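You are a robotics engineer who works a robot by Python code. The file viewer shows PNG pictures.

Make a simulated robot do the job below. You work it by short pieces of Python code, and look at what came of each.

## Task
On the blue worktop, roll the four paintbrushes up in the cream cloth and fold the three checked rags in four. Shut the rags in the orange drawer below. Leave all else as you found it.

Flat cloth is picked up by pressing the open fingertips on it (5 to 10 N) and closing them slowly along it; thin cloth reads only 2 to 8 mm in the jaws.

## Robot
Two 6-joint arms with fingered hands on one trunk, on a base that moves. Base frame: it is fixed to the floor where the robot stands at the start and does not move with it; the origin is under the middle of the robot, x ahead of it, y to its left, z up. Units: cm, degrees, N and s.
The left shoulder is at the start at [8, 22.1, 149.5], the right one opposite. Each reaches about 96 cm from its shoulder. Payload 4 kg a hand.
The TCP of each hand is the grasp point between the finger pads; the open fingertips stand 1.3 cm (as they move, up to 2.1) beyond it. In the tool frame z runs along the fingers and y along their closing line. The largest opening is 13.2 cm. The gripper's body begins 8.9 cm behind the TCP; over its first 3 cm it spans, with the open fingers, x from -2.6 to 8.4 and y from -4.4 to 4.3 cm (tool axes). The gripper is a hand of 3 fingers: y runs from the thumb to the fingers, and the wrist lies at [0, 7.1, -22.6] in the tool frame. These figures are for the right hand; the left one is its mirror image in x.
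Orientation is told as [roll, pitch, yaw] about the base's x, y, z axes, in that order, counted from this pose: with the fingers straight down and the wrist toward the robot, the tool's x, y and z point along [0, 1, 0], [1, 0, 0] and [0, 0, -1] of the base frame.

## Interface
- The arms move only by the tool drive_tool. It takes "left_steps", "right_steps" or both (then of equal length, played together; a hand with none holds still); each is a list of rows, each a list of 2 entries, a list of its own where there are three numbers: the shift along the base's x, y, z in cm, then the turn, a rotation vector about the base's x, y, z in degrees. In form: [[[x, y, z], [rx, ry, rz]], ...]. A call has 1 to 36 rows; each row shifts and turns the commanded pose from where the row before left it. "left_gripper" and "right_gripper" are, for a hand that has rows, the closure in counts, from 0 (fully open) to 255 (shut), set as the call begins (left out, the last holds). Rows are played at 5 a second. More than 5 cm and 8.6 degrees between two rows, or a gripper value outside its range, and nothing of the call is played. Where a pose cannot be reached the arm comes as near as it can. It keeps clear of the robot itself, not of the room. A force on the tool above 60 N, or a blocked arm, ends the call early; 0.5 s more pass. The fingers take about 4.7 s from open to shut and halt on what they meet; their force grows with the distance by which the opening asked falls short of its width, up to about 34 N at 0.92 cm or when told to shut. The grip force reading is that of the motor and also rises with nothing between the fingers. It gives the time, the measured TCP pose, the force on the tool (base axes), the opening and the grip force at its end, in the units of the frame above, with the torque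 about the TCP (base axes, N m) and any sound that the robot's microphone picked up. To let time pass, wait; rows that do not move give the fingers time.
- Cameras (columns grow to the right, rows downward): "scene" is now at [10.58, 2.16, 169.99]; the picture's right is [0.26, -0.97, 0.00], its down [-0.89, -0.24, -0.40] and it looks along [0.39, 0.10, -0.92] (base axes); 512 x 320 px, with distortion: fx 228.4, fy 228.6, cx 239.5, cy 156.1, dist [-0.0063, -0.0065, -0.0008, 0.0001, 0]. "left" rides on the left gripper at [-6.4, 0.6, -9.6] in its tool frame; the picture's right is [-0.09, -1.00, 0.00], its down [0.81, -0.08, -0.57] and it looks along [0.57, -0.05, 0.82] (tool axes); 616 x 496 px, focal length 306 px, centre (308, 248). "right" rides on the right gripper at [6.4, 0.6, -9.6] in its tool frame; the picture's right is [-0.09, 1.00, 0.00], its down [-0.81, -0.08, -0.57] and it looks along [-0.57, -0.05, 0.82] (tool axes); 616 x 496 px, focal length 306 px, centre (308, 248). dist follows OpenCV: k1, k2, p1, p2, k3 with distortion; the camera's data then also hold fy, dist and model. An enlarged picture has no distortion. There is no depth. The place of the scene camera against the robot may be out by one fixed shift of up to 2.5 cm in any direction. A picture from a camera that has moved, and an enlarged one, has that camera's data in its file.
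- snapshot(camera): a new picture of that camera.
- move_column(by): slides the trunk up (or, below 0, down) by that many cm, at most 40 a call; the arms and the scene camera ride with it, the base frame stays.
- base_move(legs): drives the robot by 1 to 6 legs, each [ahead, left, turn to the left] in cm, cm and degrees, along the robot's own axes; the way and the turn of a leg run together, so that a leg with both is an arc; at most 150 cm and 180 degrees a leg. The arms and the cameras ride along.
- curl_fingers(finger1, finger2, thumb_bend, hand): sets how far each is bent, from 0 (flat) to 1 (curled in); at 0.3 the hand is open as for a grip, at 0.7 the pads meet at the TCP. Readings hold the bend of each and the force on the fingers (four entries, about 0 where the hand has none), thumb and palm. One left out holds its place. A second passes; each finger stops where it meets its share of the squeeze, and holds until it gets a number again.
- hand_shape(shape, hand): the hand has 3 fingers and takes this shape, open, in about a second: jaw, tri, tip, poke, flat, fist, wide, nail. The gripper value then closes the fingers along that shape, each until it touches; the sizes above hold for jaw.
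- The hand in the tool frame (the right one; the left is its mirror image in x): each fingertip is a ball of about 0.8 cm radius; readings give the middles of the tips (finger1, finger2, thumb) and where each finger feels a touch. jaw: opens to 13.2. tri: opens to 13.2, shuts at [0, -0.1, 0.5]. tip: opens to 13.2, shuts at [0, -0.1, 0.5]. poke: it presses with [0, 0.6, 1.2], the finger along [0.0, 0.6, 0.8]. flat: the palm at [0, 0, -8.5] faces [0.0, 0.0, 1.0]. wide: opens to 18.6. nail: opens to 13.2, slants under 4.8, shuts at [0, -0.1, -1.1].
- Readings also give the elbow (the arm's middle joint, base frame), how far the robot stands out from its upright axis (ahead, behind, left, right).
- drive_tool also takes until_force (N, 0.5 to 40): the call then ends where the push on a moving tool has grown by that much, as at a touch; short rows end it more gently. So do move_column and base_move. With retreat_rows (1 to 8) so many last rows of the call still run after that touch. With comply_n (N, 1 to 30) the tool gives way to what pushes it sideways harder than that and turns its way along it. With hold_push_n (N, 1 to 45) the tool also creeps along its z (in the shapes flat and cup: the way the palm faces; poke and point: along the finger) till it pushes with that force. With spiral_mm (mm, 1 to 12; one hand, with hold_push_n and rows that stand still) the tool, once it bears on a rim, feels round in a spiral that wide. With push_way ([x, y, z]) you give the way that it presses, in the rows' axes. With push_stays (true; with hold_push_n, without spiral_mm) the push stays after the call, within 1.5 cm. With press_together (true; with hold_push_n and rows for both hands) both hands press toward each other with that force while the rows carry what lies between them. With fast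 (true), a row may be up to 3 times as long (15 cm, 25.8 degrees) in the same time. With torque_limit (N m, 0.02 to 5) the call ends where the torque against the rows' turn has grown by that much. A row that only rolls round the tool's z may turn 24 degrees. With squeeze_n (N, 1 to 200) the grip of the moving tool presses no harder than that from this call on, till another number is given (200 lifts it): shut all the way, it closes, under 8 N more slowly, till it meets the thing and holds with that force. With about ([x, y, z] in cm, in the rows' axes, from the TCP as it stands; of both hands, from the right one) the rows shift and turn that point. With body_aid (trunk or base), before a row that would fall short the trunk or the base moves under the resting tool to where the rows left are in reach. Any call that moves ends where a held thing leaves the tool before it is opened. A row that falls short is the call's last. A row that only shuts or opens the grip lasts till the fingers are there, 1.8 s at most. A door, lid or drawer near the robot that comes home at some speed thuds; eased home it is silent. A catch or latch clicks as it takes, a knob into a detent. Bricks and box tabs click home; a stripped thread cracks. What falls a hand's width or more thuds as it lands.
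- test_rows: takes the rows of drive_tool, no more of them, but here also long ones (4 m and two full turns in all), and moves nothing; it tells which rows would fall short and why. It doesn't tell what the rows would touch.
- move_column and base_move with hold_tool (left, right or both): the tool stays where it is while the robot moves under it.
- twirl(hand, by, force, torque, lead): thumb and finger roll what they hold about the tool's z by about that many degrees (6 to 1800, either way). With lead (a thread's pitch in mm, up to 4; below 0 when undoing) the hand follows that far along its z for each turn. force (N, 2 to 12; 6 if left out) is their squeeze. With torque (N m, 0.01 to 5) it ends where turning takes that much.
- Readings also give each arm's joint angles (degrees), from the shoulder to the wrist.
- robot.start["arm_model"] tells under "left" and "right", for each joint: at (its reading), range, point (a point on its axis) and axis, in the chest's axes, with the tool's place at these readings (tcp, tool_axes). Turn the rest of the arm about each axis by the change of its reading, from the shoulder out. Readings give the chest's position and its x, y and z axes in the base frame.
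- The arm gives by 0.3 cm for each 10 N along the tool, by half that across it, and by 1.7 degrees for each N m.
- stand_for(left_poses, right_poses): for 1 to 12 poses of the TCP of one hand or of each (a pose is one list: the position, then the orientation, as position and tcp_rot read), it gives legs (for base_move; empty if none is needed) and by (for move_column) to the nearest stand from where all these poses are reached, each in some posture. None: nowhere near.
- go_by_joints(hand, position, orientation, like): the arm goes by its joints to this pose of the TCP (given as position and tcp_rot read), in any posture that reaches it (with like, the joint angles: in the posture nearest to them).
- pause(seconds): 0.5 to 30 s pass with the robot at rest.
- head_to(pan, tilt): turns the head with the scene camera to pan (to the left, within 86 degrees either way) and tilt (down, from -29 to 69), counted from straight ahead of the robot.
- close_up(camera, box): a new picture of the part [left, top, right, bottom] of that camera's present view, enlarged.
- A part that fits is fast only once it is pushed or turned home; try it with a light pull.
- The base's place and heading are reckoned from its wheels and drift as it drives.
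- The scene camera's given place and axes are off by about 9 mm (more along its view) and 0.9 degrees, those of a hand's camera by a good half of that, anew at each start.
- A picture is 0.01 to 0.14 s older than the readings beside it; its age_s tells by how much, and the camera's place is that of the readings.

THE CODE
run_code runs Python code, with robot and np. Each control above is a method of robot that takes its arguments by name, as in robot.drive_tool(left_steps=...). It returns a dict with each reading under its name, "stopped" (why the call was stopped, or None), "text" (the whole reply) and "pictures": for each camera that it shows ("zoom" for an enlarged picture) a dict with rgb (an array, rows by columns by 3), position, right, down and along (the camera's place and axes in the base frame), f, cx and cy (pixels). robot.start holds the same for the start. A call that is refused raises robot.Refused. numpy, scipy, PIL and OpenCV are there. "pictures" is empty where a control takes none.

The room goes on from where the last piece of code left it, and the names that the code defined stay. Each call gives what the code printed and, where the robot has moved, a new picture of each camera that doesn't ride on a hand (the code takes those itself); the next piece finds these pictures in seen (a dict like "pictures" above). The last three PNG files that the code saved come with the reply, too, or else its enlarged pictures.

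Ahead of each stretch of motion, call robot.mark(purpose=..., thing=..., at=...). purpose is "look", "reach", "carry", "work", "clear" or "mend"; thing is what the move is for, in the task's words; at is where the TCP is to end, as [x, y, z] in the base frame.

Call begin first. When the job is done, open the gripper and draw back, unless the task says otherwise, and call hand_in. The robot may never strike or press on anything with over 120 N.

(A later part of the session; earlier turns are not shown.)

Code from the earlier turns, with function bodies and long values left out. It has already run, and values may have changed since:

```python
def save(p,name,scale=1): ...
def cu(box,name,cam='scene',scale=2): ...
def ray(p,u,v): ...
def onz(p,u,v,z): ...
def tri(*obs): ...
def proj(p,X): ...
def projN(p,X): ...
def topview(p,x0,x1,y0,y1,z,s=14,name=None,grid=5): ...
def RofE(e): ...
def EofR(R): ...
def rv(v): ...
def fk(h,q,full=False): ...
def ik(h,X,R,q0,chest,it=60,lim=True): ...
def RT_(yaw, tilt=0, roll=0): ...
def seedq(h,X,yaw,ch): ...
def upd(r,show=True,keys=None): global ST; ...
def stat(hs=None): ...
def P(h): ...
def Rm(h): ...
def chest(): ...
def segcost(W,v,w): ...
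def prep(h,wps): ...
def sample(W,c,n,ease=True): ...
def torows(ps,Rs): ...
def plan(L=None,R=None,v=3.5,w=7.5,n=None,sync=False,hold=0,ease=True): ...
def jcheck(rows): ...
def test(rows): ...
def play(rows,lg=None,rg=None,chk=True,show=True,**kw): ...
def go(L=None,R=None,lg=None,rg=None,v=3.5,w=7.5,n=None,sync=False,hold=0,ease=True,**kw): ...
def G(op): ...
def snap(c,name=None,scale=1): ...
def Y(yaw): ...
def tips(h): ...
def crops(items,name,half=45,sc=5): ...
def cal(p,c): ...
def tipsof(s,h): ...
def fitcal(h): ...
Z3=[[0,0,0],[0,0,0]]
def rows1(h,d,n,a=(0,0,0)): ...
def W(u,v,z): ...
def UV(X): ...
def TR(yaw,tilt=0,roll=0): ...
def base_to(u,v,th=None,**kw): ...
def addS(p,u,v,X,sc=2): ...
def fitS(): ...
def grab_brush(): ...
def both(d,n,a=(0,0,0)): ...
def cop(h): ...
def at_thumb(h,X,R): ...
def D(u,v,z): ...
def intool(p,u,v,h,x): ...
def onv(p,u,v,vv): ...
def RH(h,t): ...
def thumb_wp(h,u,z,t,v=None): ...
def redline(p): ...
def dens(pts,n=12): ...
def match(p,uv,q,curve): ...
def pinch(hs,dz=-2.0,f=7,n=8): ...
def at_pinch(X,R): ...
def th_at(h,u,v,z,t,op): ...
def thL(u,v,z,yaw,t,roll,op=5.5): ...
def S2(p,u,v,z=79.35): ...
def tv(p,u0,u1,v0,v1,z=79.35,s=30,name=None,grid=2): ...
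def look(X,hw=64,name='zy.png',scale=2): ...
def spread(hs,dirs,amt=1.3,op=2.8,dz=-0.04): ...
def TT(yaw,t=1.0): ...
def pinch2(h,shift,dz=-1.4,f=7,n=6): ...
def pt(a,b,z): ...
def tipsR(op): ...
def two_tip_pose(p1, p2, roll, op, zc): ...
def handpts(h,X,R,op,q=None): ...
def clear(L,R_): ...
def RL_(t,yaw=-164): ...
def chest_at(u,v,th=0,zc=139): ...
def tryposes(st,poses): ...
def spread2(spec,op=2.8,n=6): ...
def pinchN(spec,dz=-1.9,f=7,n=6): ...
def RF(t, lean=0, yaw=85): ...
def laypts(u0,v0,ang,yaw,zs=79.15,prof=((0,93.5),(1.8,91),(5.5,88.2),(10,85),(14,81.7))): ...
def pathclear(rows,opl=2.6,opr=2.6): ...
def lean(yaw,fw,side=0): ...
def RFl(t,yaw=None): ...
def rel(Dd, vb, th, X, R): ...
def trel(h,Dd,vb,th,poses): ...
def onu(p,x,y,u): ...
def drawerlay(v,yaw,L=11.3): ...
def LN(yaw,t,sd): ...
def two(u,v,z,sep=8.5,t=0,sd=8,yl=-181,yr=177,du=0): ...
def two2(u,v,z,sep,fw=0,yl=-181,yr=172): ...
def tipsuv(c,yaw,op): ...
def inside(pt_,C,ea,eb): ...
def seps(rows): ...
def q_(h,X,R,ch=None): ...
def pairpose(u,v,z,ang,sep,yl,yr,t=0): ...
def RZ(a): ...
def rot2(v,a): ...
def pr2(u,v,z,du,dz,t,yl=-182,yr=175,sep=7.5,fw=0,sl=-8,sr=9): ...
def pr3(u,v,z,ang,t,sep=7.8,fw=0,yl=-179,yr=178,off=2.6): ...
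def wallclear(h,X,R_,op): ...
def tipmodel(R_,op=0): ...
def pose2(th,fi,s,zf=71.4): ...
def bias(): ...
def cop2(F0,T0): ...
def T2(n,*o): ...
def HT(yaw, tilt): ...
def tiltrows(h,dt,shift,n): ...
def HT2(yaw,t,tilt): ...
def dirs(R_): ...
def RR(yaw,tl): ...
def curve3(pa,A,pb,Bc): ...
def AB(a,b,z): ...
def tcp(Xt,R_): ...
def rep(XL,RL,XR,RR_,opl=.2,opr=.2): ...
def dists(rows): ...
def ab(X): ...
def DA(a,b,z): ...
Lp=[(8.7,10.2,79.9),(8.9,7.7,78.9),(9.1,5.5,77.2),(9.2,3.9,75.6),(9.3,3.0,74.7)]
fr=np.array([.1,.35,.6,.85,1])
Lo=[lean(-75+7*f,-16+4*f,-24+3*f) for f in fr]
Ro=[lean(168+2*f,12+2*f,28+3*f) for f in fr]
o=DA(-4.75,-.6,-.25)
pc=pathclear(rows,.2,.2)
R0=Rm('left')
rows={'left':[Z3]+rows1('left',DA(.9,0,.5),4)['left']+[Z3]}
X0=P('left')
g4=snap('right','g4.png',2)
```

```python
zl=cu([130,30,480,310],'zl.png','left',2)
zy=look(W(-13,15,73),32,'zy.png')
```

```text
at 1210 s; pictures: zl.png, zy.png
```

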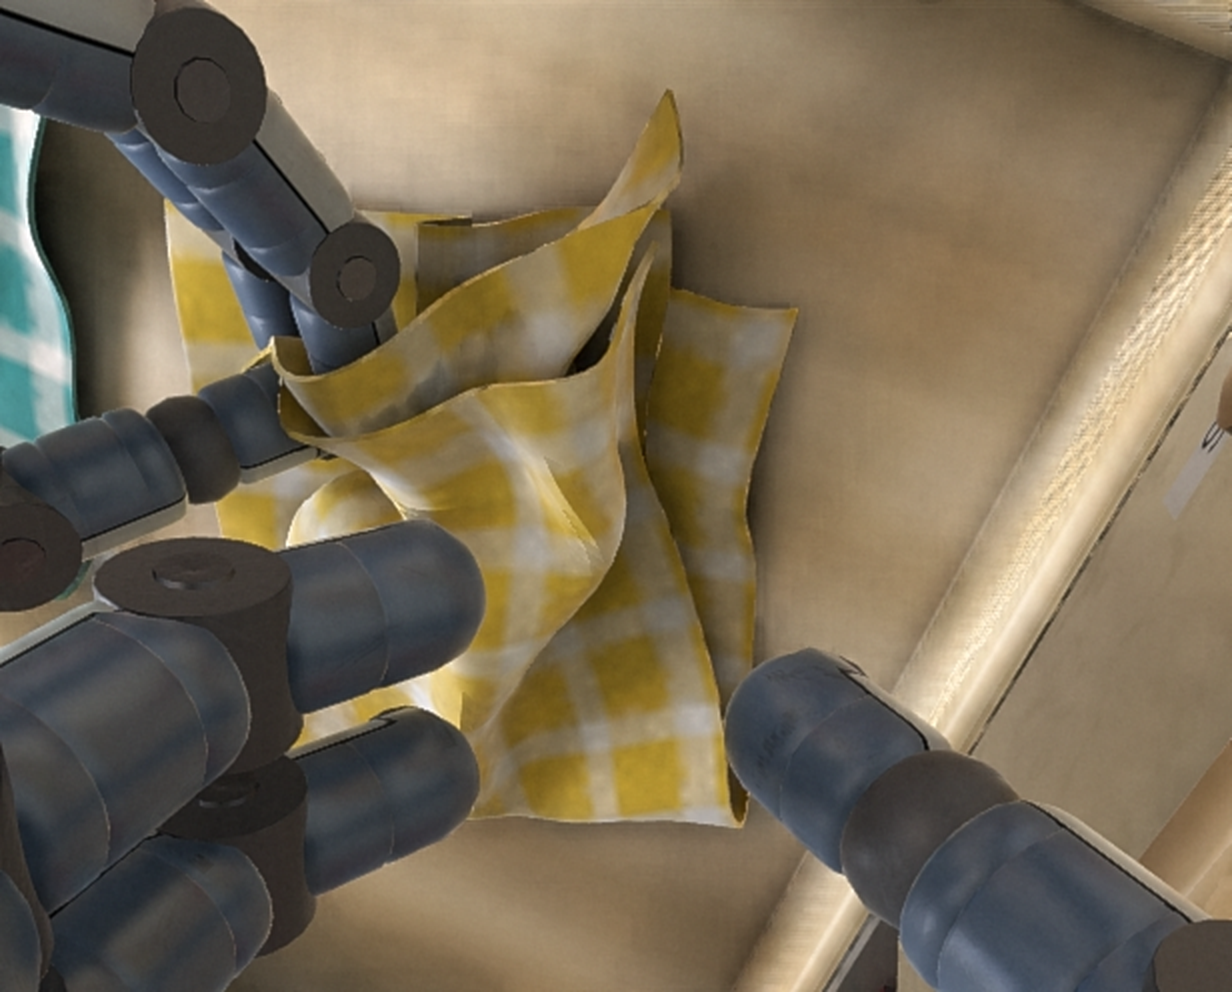

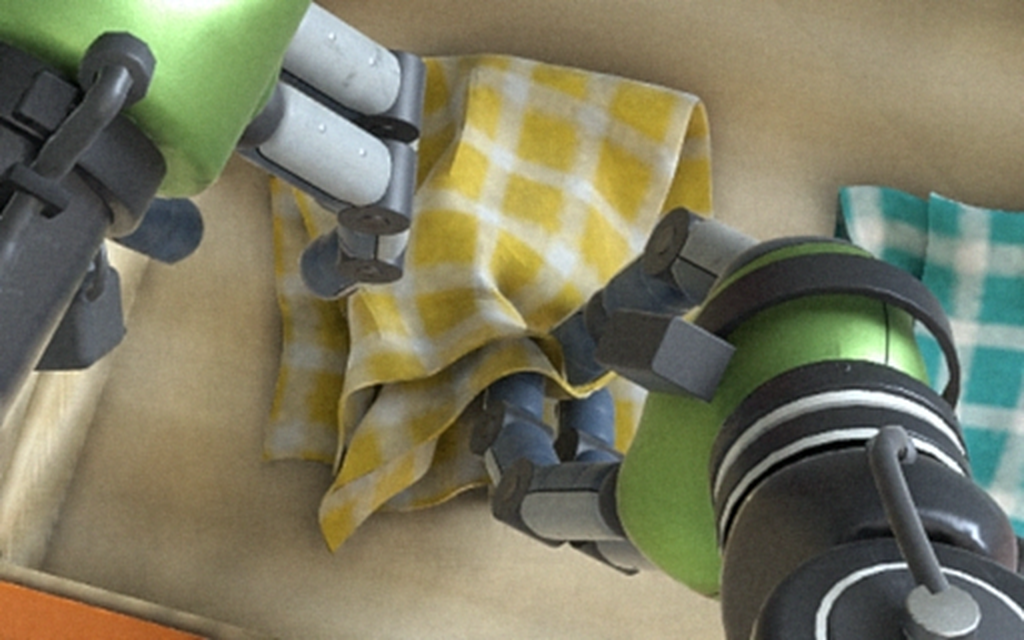

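```python
gs=cal(g4,'right'); lc=cal(zl,'left'); zc=cal(zy,'scene')
pts={}
pts['D']=T2('D',(lc,669,90),(zc,334,553))
pts['Dn']=T2('Dn',(lc,680,180),(zc,318,515))
pts['C']=T2('C',(lc,655,248),(zc,335,468))
pts['Cb']=T2('Cb',(lc,600,365),(zc,342,397))
pts['A']=T2('A',(lc,797,310),(zc,264,457))
pts['E']=T2('E',(lc,165,200),(gs,668,137))
pts['K']=T2('K',(gs,222,432),(zc,697,97))
pts['crest']=T2('crest',(lc,608,560),(zc,350,295))
pts['S']=UV(onz(lc,740/2,826/2,73)); pts['B']=UV(onz(lc,670/2,210/2,71.8))
for k,v in pts.items(): print(k,ab(v))
print([ab(UV(t)) for t in tips('right')])
```

```text
D [-19.51  16.26  73.82] [0.02 0.02]
Dn [-18.55  16.91  73.97] [0.1 0.1]
C [-17.42  16.86  74.31] [0.05 0.05]
Cb [-15.97  16.96  76.29] [0. 0.]
A [-16.96  19.21  71.67] [0.03 0.03]
E [-14.48   6.7   71.68] [0.04 0.04]
K [-4.29 10.32 73.84] [0.08 0.08]
crest [-12.73  17.83  75.18] [0.14 0.14]
D [10.35 -2.19 73.82]
Dn [10.73 -1.09 73.97]
C [10.39 -0.01 74.31]
Cb [10.11  1.42 76.29]
A [12.54  1.04 71.67]
E [-0.18  0.2  71.68]
K [ 0.67 10.98 73.84]
crest [10.11  4.77 75.18]
S [12.91 11.47 73.  ]
B [10.09 -0.43 71.8 ]
[array([ 3.68,  1.77, 73.81]), array([ 5.7 ,  2.28, 75.11]), array([ 4.14,  3.09, 74.72])]
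at 1210 s; pictures: none, as the robot has not moved
```

```python
robot.mark(purpose='mend',thing='yellow rag',at=AB(3.2,10.5,82.3).tolist())
R2=lean(172,12,28); RLs=HT2(-80,0,36)
Rp=[(3.9,4.6,77.8),(3.6,7.6,80.5),(3.2,10.5,81.9)]
rows=plan(L=[(AB(12.5,-1.5,85),RLs)],R=[(tcp(AB(*x),R2),R2) for x in Rp],v=1.3,w=4)
pc=pathclear(rows,3,.2); print(np.round(pc,1)); jcheck(rows); print(wallclear('left',AB(12.5,-1.5,85),RLs,3.6))
if min(pc)>1 and test(rows):
    play(rows,lg=G(3.6),chk=False)
    g4=snap('right','g4.png',2)
    zl=snap('left','zl.png',2)
    zy=look(W(-10,15,76),32,'zy.png')
```

```text
[6.  5.3 4.6 3.9 3.4 3.2 2.9 2.2 2.  2.5 3.4 4.6 5.1]
  jc left 13 min [ -47.  -28.    0.  101.  -48. -101.  -72.] max [ -9. -10.   0. 110. -25. -95. -20.] minabsJ6 95.0 err 0.0
  jc right 13 min [ -49.   -7.    0.   73.  -62.  -31. -102.] max [-41.  -1.   0.  82. -34. -26. -65.] minabsJ6 26.0 err 0.0
('front', (np.float64(6.9), 5), 'panel', (np.float64(6.4), 5), 'left', (np.float64(7.5), 10), 'top', (np.float64(17.3), 0), array([ -47.,  -28.,    0.,  107.,  -48., -100.,  -20.]))
t1213.2 L p[24.76, 44.98, 85.05] r[36.2, 0.2, -85.5] F[0.9, -0.8, 1.1] op3.64 gf0.0 ff[0.0, 0.1, 0.1, 0.0, 0.0, 0.1] q[-48, -28, 0, 108, -48, -101, -19]
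t1213.2 R p[38.0, 37.39, 82.35] r[-29.3, 7.9, 167.6] F[-2.5, 0.0, 0.3] op0.0 gf18.4 ff[0.0, 0.0, 0.0, 0.0, 0.1, 0.0] q[-40, -1, 0, 82, -33, -31, -103]
  > left joints allow a turn about the tool's z of: [130.0, -210.0]
  > right joints allow a turn about the tool's z of: [310.0, -20.0]
at 1214 s; pictures: scene, g4.png, zl.png, zy.png
```

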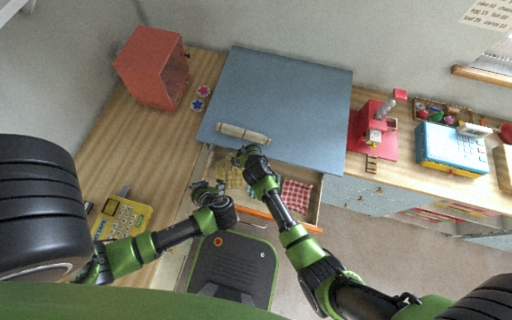

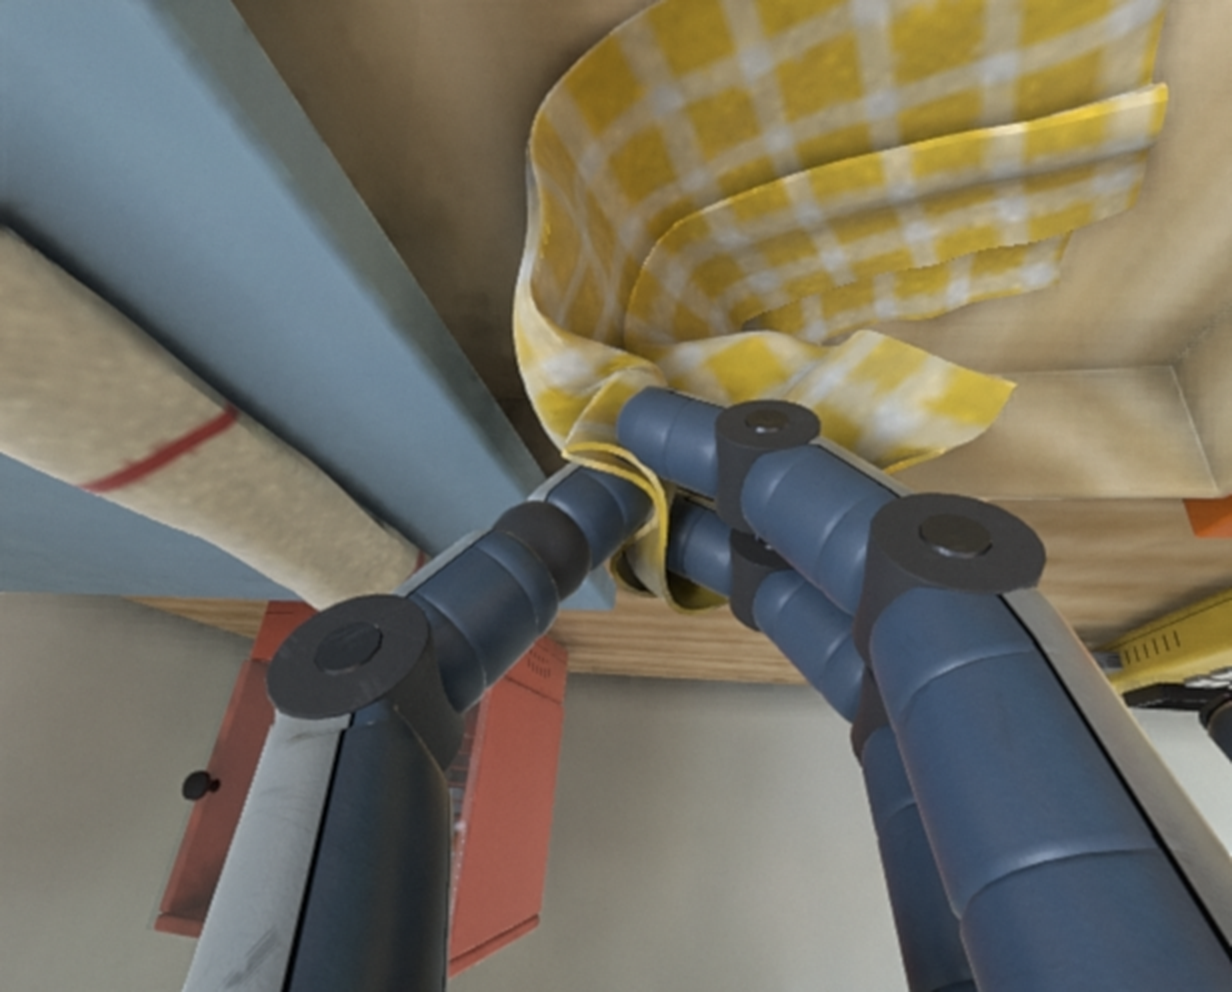

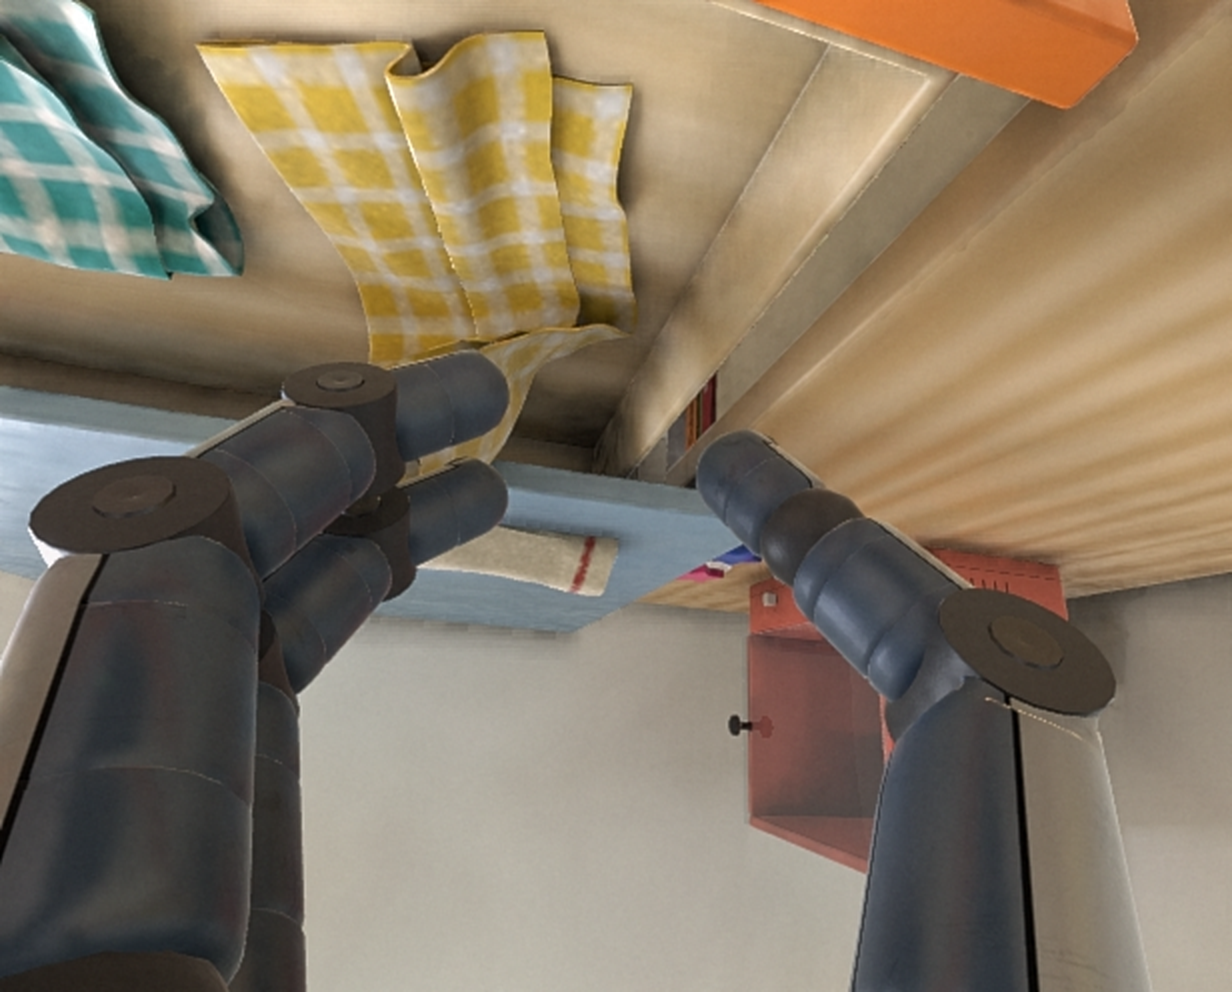

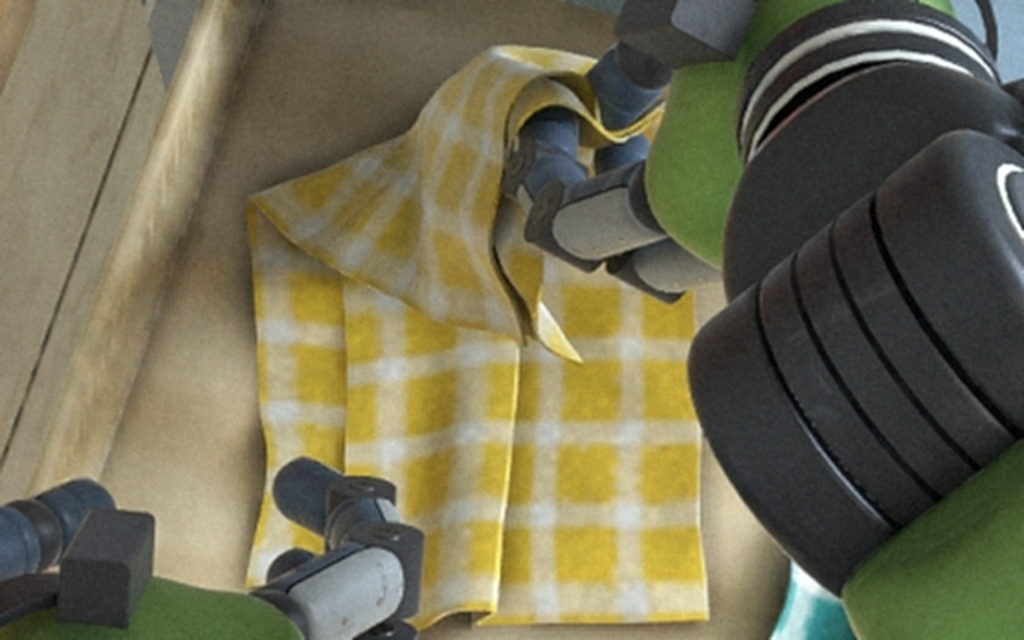

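```python
zy2=look(W(-9,14,78),20,'zy.png'); g5=cu([300,120,540,300],'g4.png','right',2); zl2=cu([150,130,340,280],'zl.png','left',2)
gs=cal(g4,'right'); lc=cal(zl,'left'); zc=cal(zy,'scene')
pts={}
pts['D']=T2('D',(gs,1017,383),(zc,582,362))
pts['Dl']=T2('Dl',(gs,866,329),(zc,535,338))
pts['Dn']=T2('Dn',(gs,975,440),(zc,540,305))
pts['S']=T2('S',(lc,635,333),(zc,249,197))
for k,v in pts.items(): print(k,ab(v))
print([ab(UV(t)) for t in tips('right')])
```

```text
D [-11.39  11.2   80.91] [0.08 0.08]
Dl [-9.86 12.97 78.02] [0.17 0.17]
Dn [-10.72  12.42  81.46] [0.46 0.46]
S [-6.33 22.45 72.77] [0. 0.]
D [ 3.36  4.35 80.91]
Dl [ 4.68  6.28 78.02]
Dn [ 4.36  5.31 81.46]
S [12.92 12.14 72.77]
[array([ 2.39,  9.75, 81.19]), array([ 4.49, 10.25, 82.36]), array([ 2.93, 11.1 , 82.03])]
at 1214 s; pictures: zy.png, g4.png, zl.png
```

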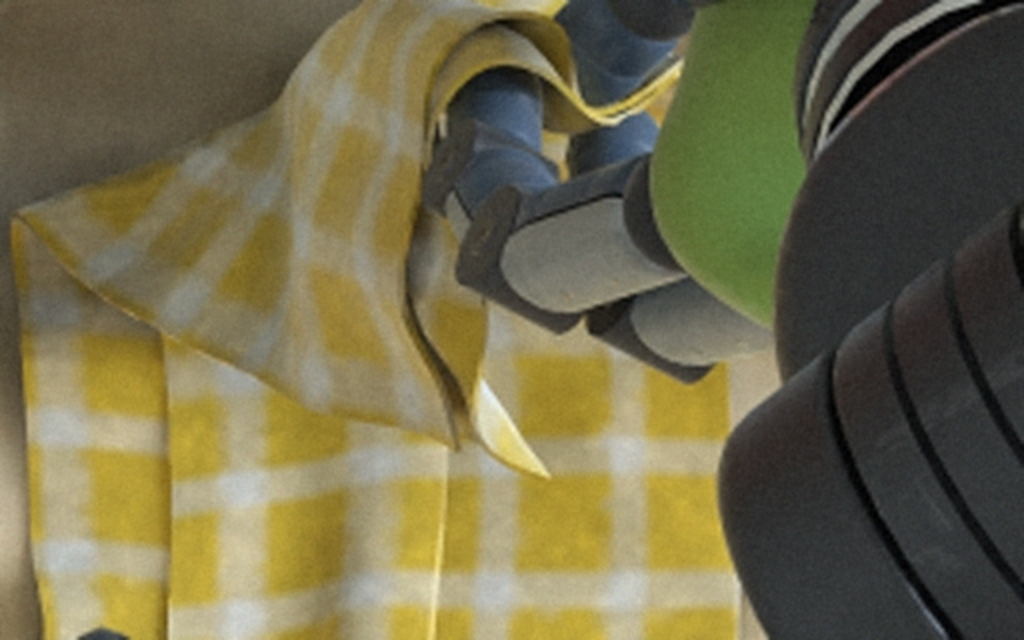

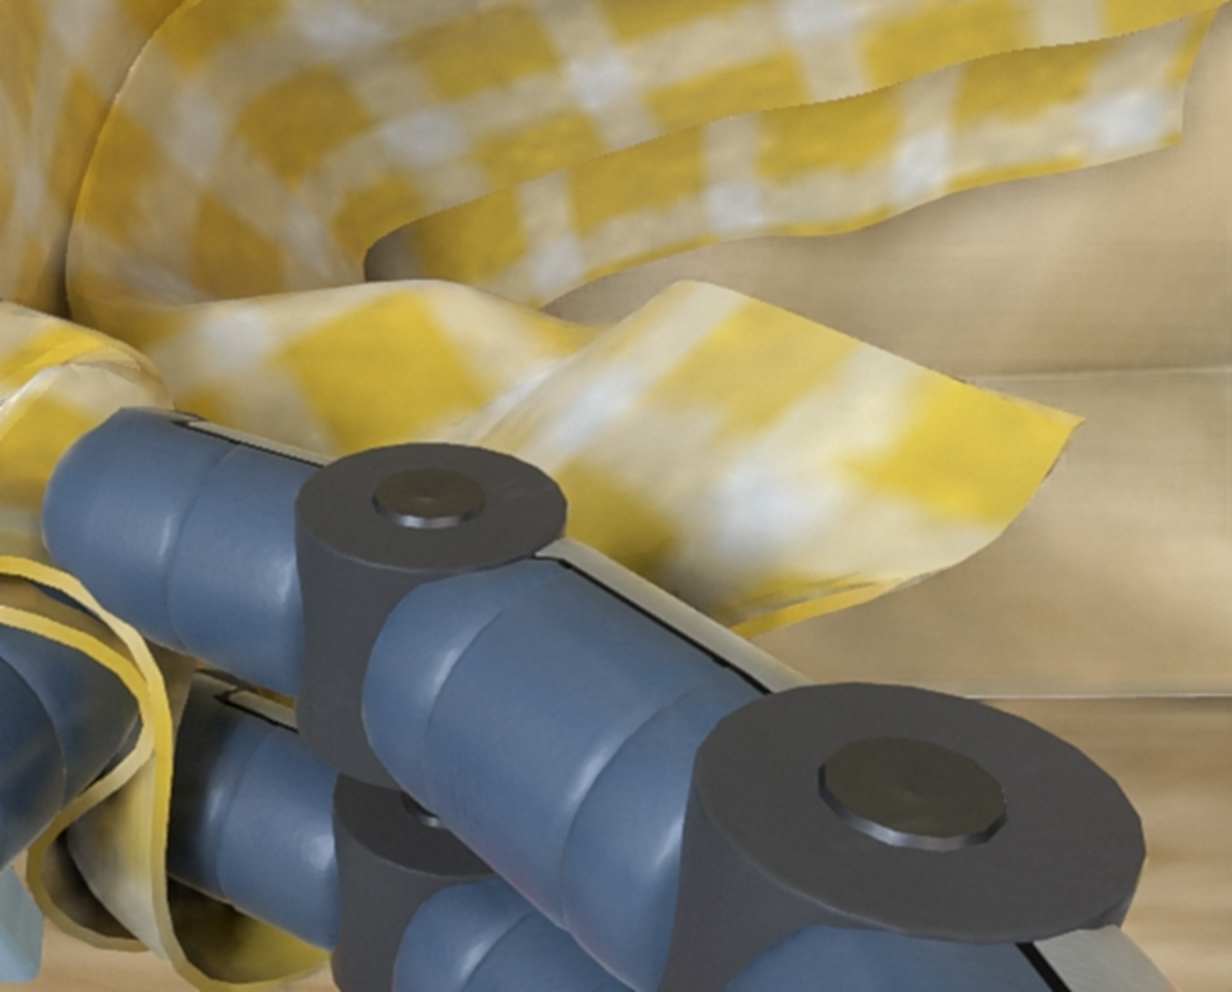

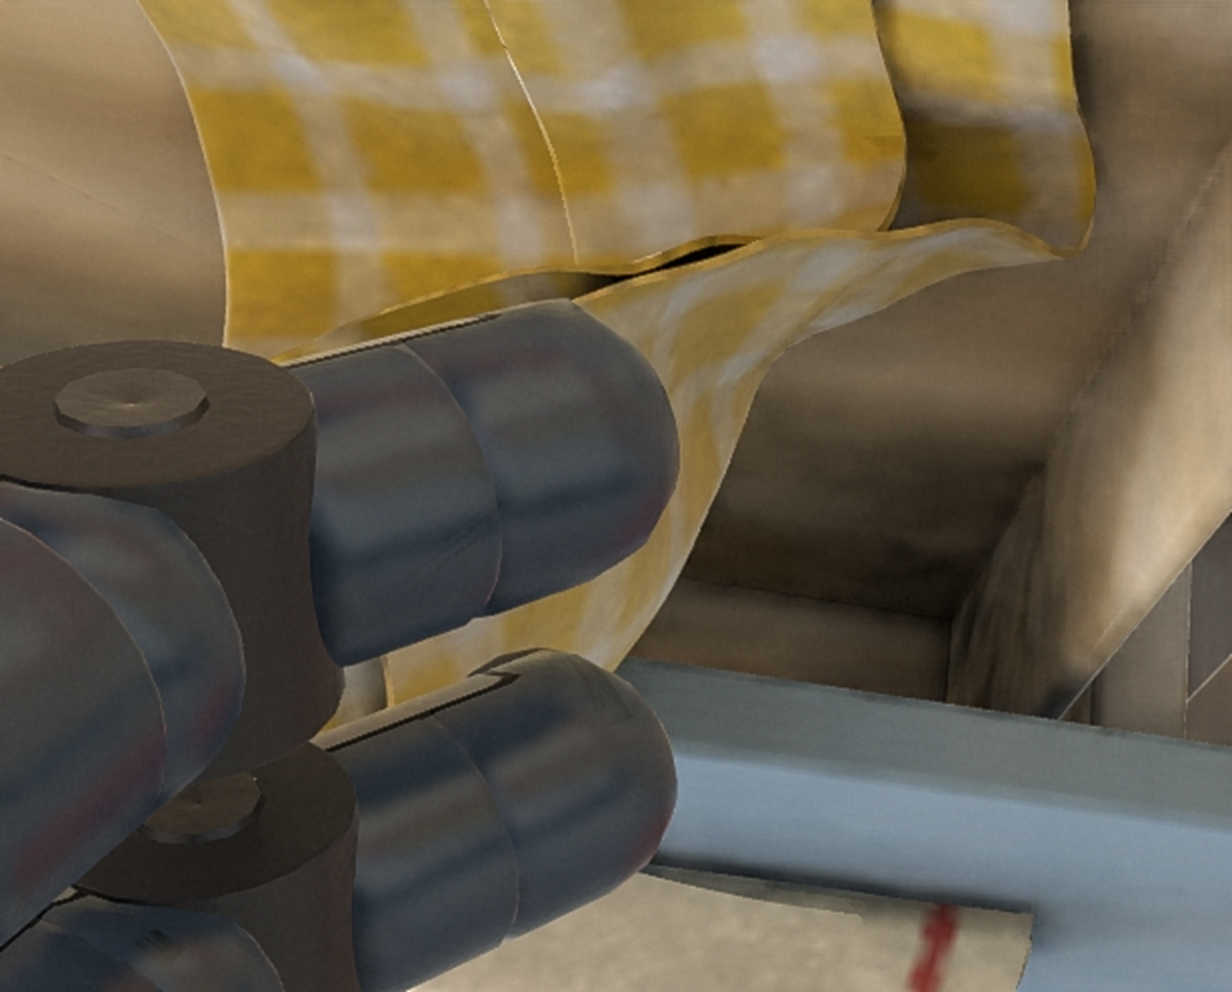

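```python
robot.mark(purpose='mend',thing='yellow rag',at=AB(2.2,11.3,82.6).tolist())
R2=lean(172,-3,-6); RLs=lean(-125,12,-25)
rows=plan(L=[(AB(14,2.5,86.5),RLs)],R=[(tcp(AB(2.2,11.3,82.2),R2),R2)],v=1.3,w=5)
pc=pathclear(rows,3.6,.2); print(np.round(pc,1)); jcheck(rows); print(wallclear('left',AB(14,2.5,86.5),RLs,3.6),wallclear('right',tcp(AB(2.2,11.3,82.2),R2),R2,.2))
if min(pc)>1 and test(rows):
    play(rows,chk=False)
    g4=snap('right','g4.png',2)
    zl=snap('left','zl.png',2)
    zy=look(W(-9,15,77),28,'zy.png')
```

```text
[5.5 6.  6.5 6.8 6.8 6.9 6.9 7.  7.1 7.1 6.6 6.1 5.9]
  jc left 13 min [ -46.  -34.    0.  108.  -49.  -98. -123.] max [  6. -28.   0. 117.  -7. -52. -22.] minabsJ6 52.0 err 0.0
  jc right 13 min [ -47.   -0.    0.   61.  -37.  -67. -117.] max [ -41.   20.    0.   81.  -32.  -33. -104.] minabsJ6 33.0 err 0.0
('front', (np.float64(9.5), 5), 'panel', (np.float64(8.9), 5), 'left', (np.float64(8.0), 10), 'top', (np.float64(14.1), 10), array([   6.,  -28.,    0.,  116.,   -7.,  -54., -123.])) ('front', (np.float64(16.5), 1), 'panel', (np.float64(16.7), 2), 'left', (np.float64(11.0), 5), 'top', (np.float64(3.3), 10), array([ -47.,   20.,    0.,   61.,  -37.,  -67., -117.]))
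t1216.7 L p[28.5, 46.92, 86.51] r[24.8, -12.7, -136.0] F[-0.1, -1.7, 0.9] op3.65 gf0.0 ff[0.1, 0.0, 0.0, 0.0, 0.0, 0.0] q[6, -29, 0, 116, -7, -53, -122]
t1216.7 R p[39.17, 36.84, 82.75] r[6.5, -2.0, 166.6] F[0.7, -1.2, -1.2] op0.0 gf18.1 ff[0.0, 0.0, 0.0, 0.1, 0.1, 0.0] q[-47, 20, 0, 63, -37, -67, -118]
  > left joints allow a turn about the tool's z of: [20.0, -90.0]
  > right joints allow a turn about the tool's z of: [70.0, -40.0]
at 1217 s; pictures: scene, g4.png, zl.png, zy.png
```

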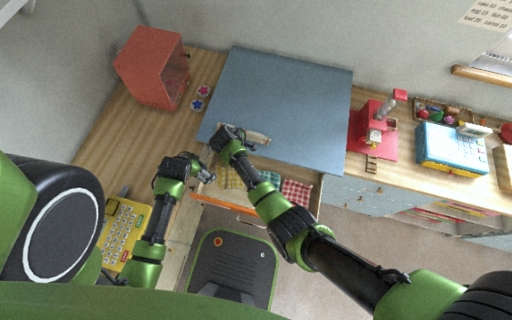

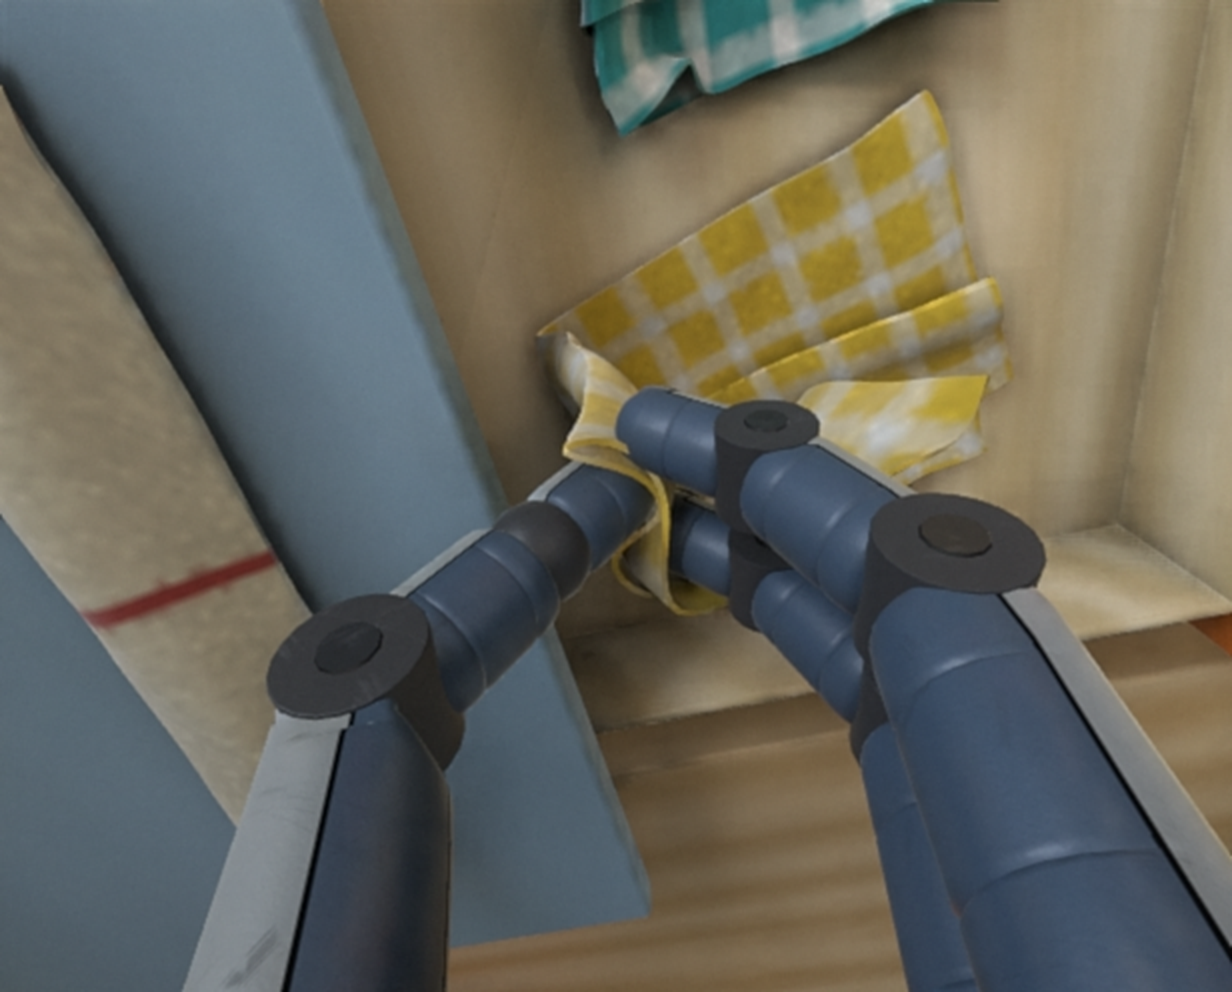

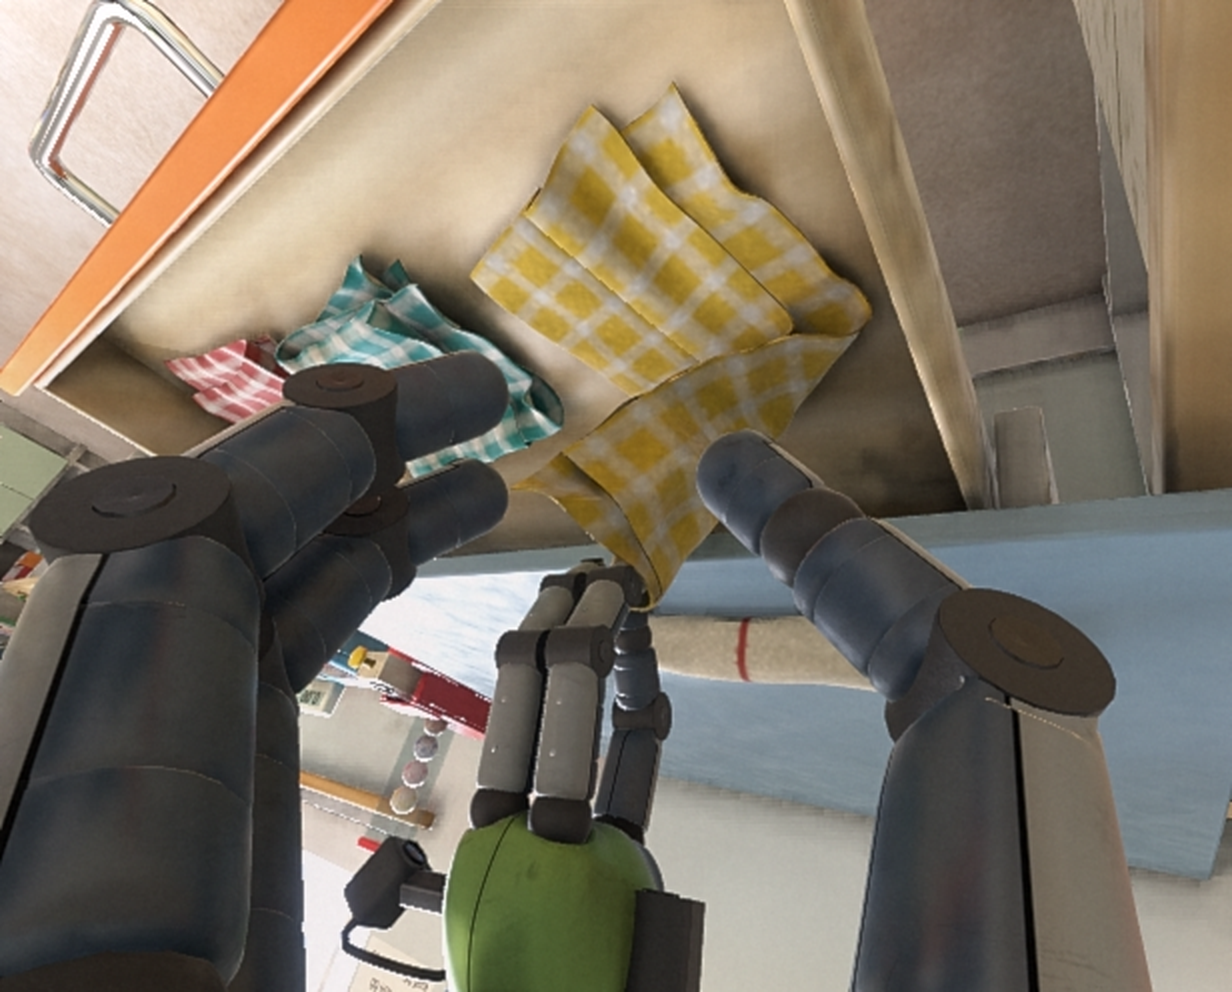

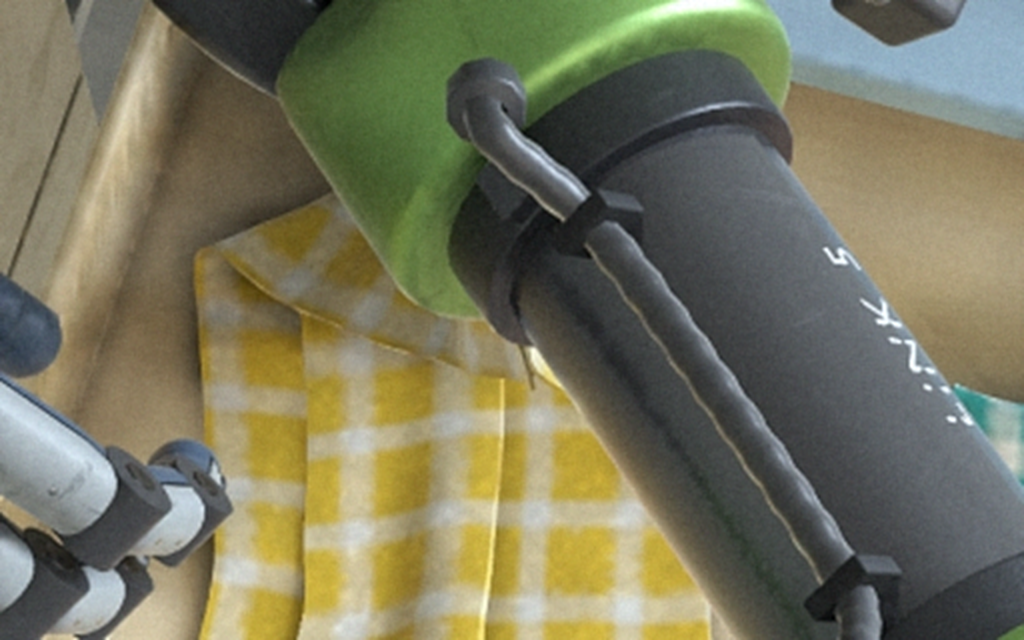

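```python
zl2=cu([235,150,415,320],'zl.png','left',2)
gs=cal(g4,'right'); lc=cal(zl,'left'); zc=cal(zy,'scene')
pts={}
pts['D']=T2('D',(gs,987,377),(lc,508,487))
pts['C']=T2('C',(lc,562,454),(zc,532,388))
pts['S']=T2('S',(lc,871,315),(zc,197,255))
pts['A']=T2('A',(lc,674,82),(gs,983,450))
pts['E']=T2('E',(lc,471,275),(gs,926,90))
Le=curve3(lc,[(640,397),(715,358),(790,335)],zc,[(532,388),(470,370),(400,350),(320,320),(260,290),(225,255)])
for k,v in pts.items(): print(k,ab(v))
print([ab(x) for x in Le])
print([ab(UV(t)) for t in tips('right')])
```

```text
D [-10.93  11.31  81.97] [0.14 0.14]
C [-10.3   12.55  80.15] [0. 0.]
S [-6.54 22.32 72.49] [0.03 0.03]
A [-16.84  19.28  71.53] [0.08 0.08]
E [-14.47   6.79  71.72] [0.08 0.08]
(640, 397) [475. 371.] [-9.06 14.32 76.66] 0.01
(715, 358) [385. 344.] [-8.24 16.85 74.53] 0.0
(790, 335) [288. 304.] [-7.52 19.59 73.52] 0.0
D [ 3.34  4.82 81.97]
C [ 4.39  5.75 80.15]
S [12.84 11.91 72.49]
A [12.57  1.18 71.53]
E [-0.1   0.23 71.72]
[array([ 5.77,  7.4 , 76.66]), array([ 8.  ,  8.86, 74.53]), array([10.46, 10.26, 73.52])]
[array([ 1.18, 10.53, 82.32]), array([ 3.49, 11.3 , 82.08]), array([ 1.94, 11.98, 82.24])]
at 1217 s; pictures: zl.png
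```

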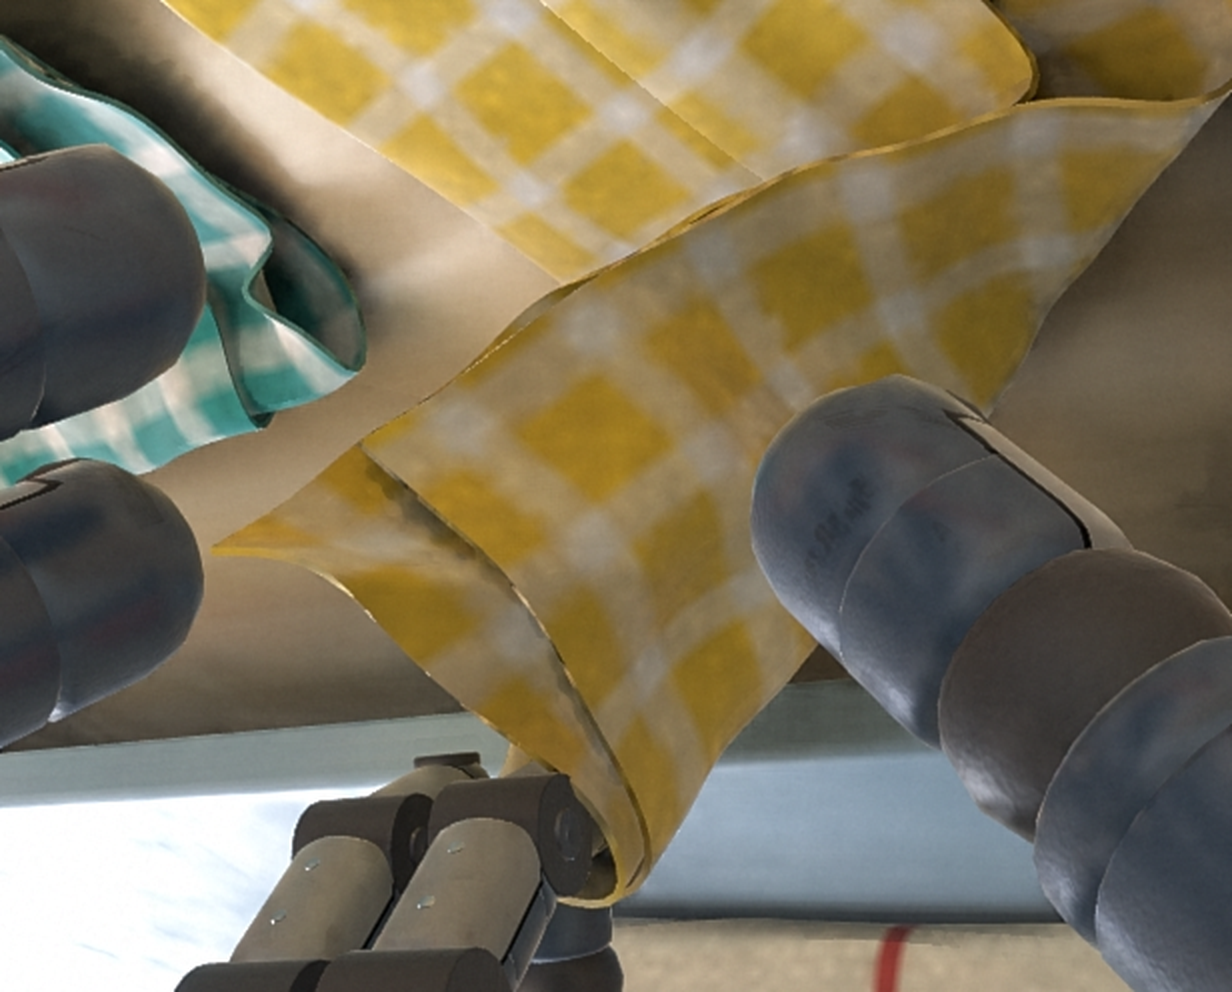

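```python
Q=AB(4.75,7.45,79.55)
for yaw,tl,t in ((-80,50,0),(-90,50,0),(-90,55,8),(-100,50,8),(-100,45,0)):
    RL=HT2(yaw,t,tl); X=tcp(Q,RL)
    rows=plan(L=[(X-5.5*RL[:,2]+DA(1,0,0),RL),(X,RL)],v=2.2,w=6)
    r=robot.test_rows(left_steps=rows['left'])
    pc=pathclear(rows,3.4,.2)
    print((yaw,tl,t),np.round(min(pc),1),np.round(pc[-1],1),[float(x[0]) for x in wallclear('left',X,RL,3.4)[1:8:2]],q_('left',UV(X),RL),r['text'][:70].replace('\n',' '))
    print('    tips',[ab(UV(X+RL@np.array(x))) for x in ((1.2,2.5,.5),(-1.2,2.5,.5),(0,-2.5,.4))])
```

```text
(-80, 50, 0) 1.3 1.3 [2.8, 2.3, 6.8, 6.2] (array([-46., -10.,   0.,  79., -58., -91.,  -3.]), 0.0) every row is in reach left fingertips at the last pose, as now bent (b
    tips [array([ 2.19,  8.  , 80.47]), array([ 2.33,  6.46, 78.63]), array([ 7.25,  7.59, 79.61])]
(-90, 50, 0) 1.6 1.6 [2.7, 2.2, 6.5, 6.6] (array([-44., -15.,   0.,  82., -62., -80.,  -8.]), 0.0) every row is in reach left fingertips at the last pose, as now bent (b
    tips [array([ 2.14,  7.55, 80.47]), array([ 2.53,  6.06, 78.63]), array([ 7.18,  8.02, 79.61])]
(-90, 55, 8) 1.5 1.5 [1.8, 1.3, 5.6, 6.8] (array([-42., -17.,   0.,  83., -62., -73.,   1.]), 0.0) every row is in reach left fingertips at the last pose, as now bent (b
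    tips [array([ 2.31,  7.51, 80.87]), array([ 2.4 ,  6.11, 78.92]), array([ 7.17,  8.01, 79.26])]
(-100, 50, 8) 1.8 1.8 [2.8, 2.3, 5.5, 6.8] (array([-34., -20.,   0.,  88., -61., -60., -15.]), 0.0) every row is in reach left fingertips at the last pose, as now bent (b
    tips [array([ 2.3 ,  7.16, 80.81]), array([ 2.72,  5.65, 78.99]), array([ 7.03,  8.43, 79.27])]
(-100, 45, 0) 2.0 2.0 [3.8, 3.2, 6.4, 6.8] (array([-38., -18.,   0.,  88., -61., -69., -22.]), 0.0) every row is in reach left fingertips at the last pose, as now bent (b
    tips [array([ 2.13,  7.16, 80.4 ]), array([ 2.84,  5.62, 78.7 ]), array([ 7.05,  8.44, 79.62])]
at 1217 s; pictures: scene
```

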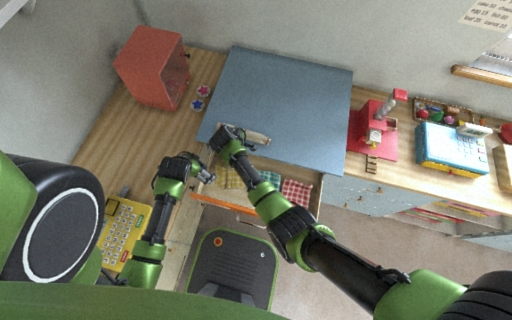

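```python
RL=HT2(-87,0,50); X=tcp(AB(4.6,7.45,79.55),RL)
robot.mark(purpose='mend',thing='yellow rag',at=X.tolist())
rows=plan(L=[(X-6.3*RL[:,2]+DA(.6,0,0),RL),(X-3*RL[:,2],RL),(X,RL)],v=1.8,w=6)
pc=pathclear(rows,3.9,.2); print(np.round(pc,1))
if min(pc)>1 and test(rows):
    play(rows,lg=G(3.9),chk=False)
    g4=cu([230,110,560,360],'g4.png','right',2)
    zl=cu([190,130,420,320],'zl.png','left',2)
    print([ab(UV(t)) for t in tips('left')])
```

```text
[5.7 5.4 5.3 5.4 5.2 4.7 4.2 3.6 3.1 2.9 3.  2.5 2.2 1.7 1.5]
t1220.2 L p[34.49, 38.56, 79.82] r[49.8, -0.1, -92.5] F[0.3, -0.8, 1.4] op3.84 gf0.0 ff[0.0, 0.0, 0.1, 0.0, 0.1, 0.0] q[-45, -13, 0, 82, -60, -84, -7]
  > left joints allow a turn about the tool's z of: [120.0, -200.0]
[array([ 2.19,  6.05, 78.59]), array([ 1.86,  7.7 , 80.53]), array([ 7.44,  7.87, 79.63])]
at 1220 s; pictures: scene, g4.png, zl.png
```

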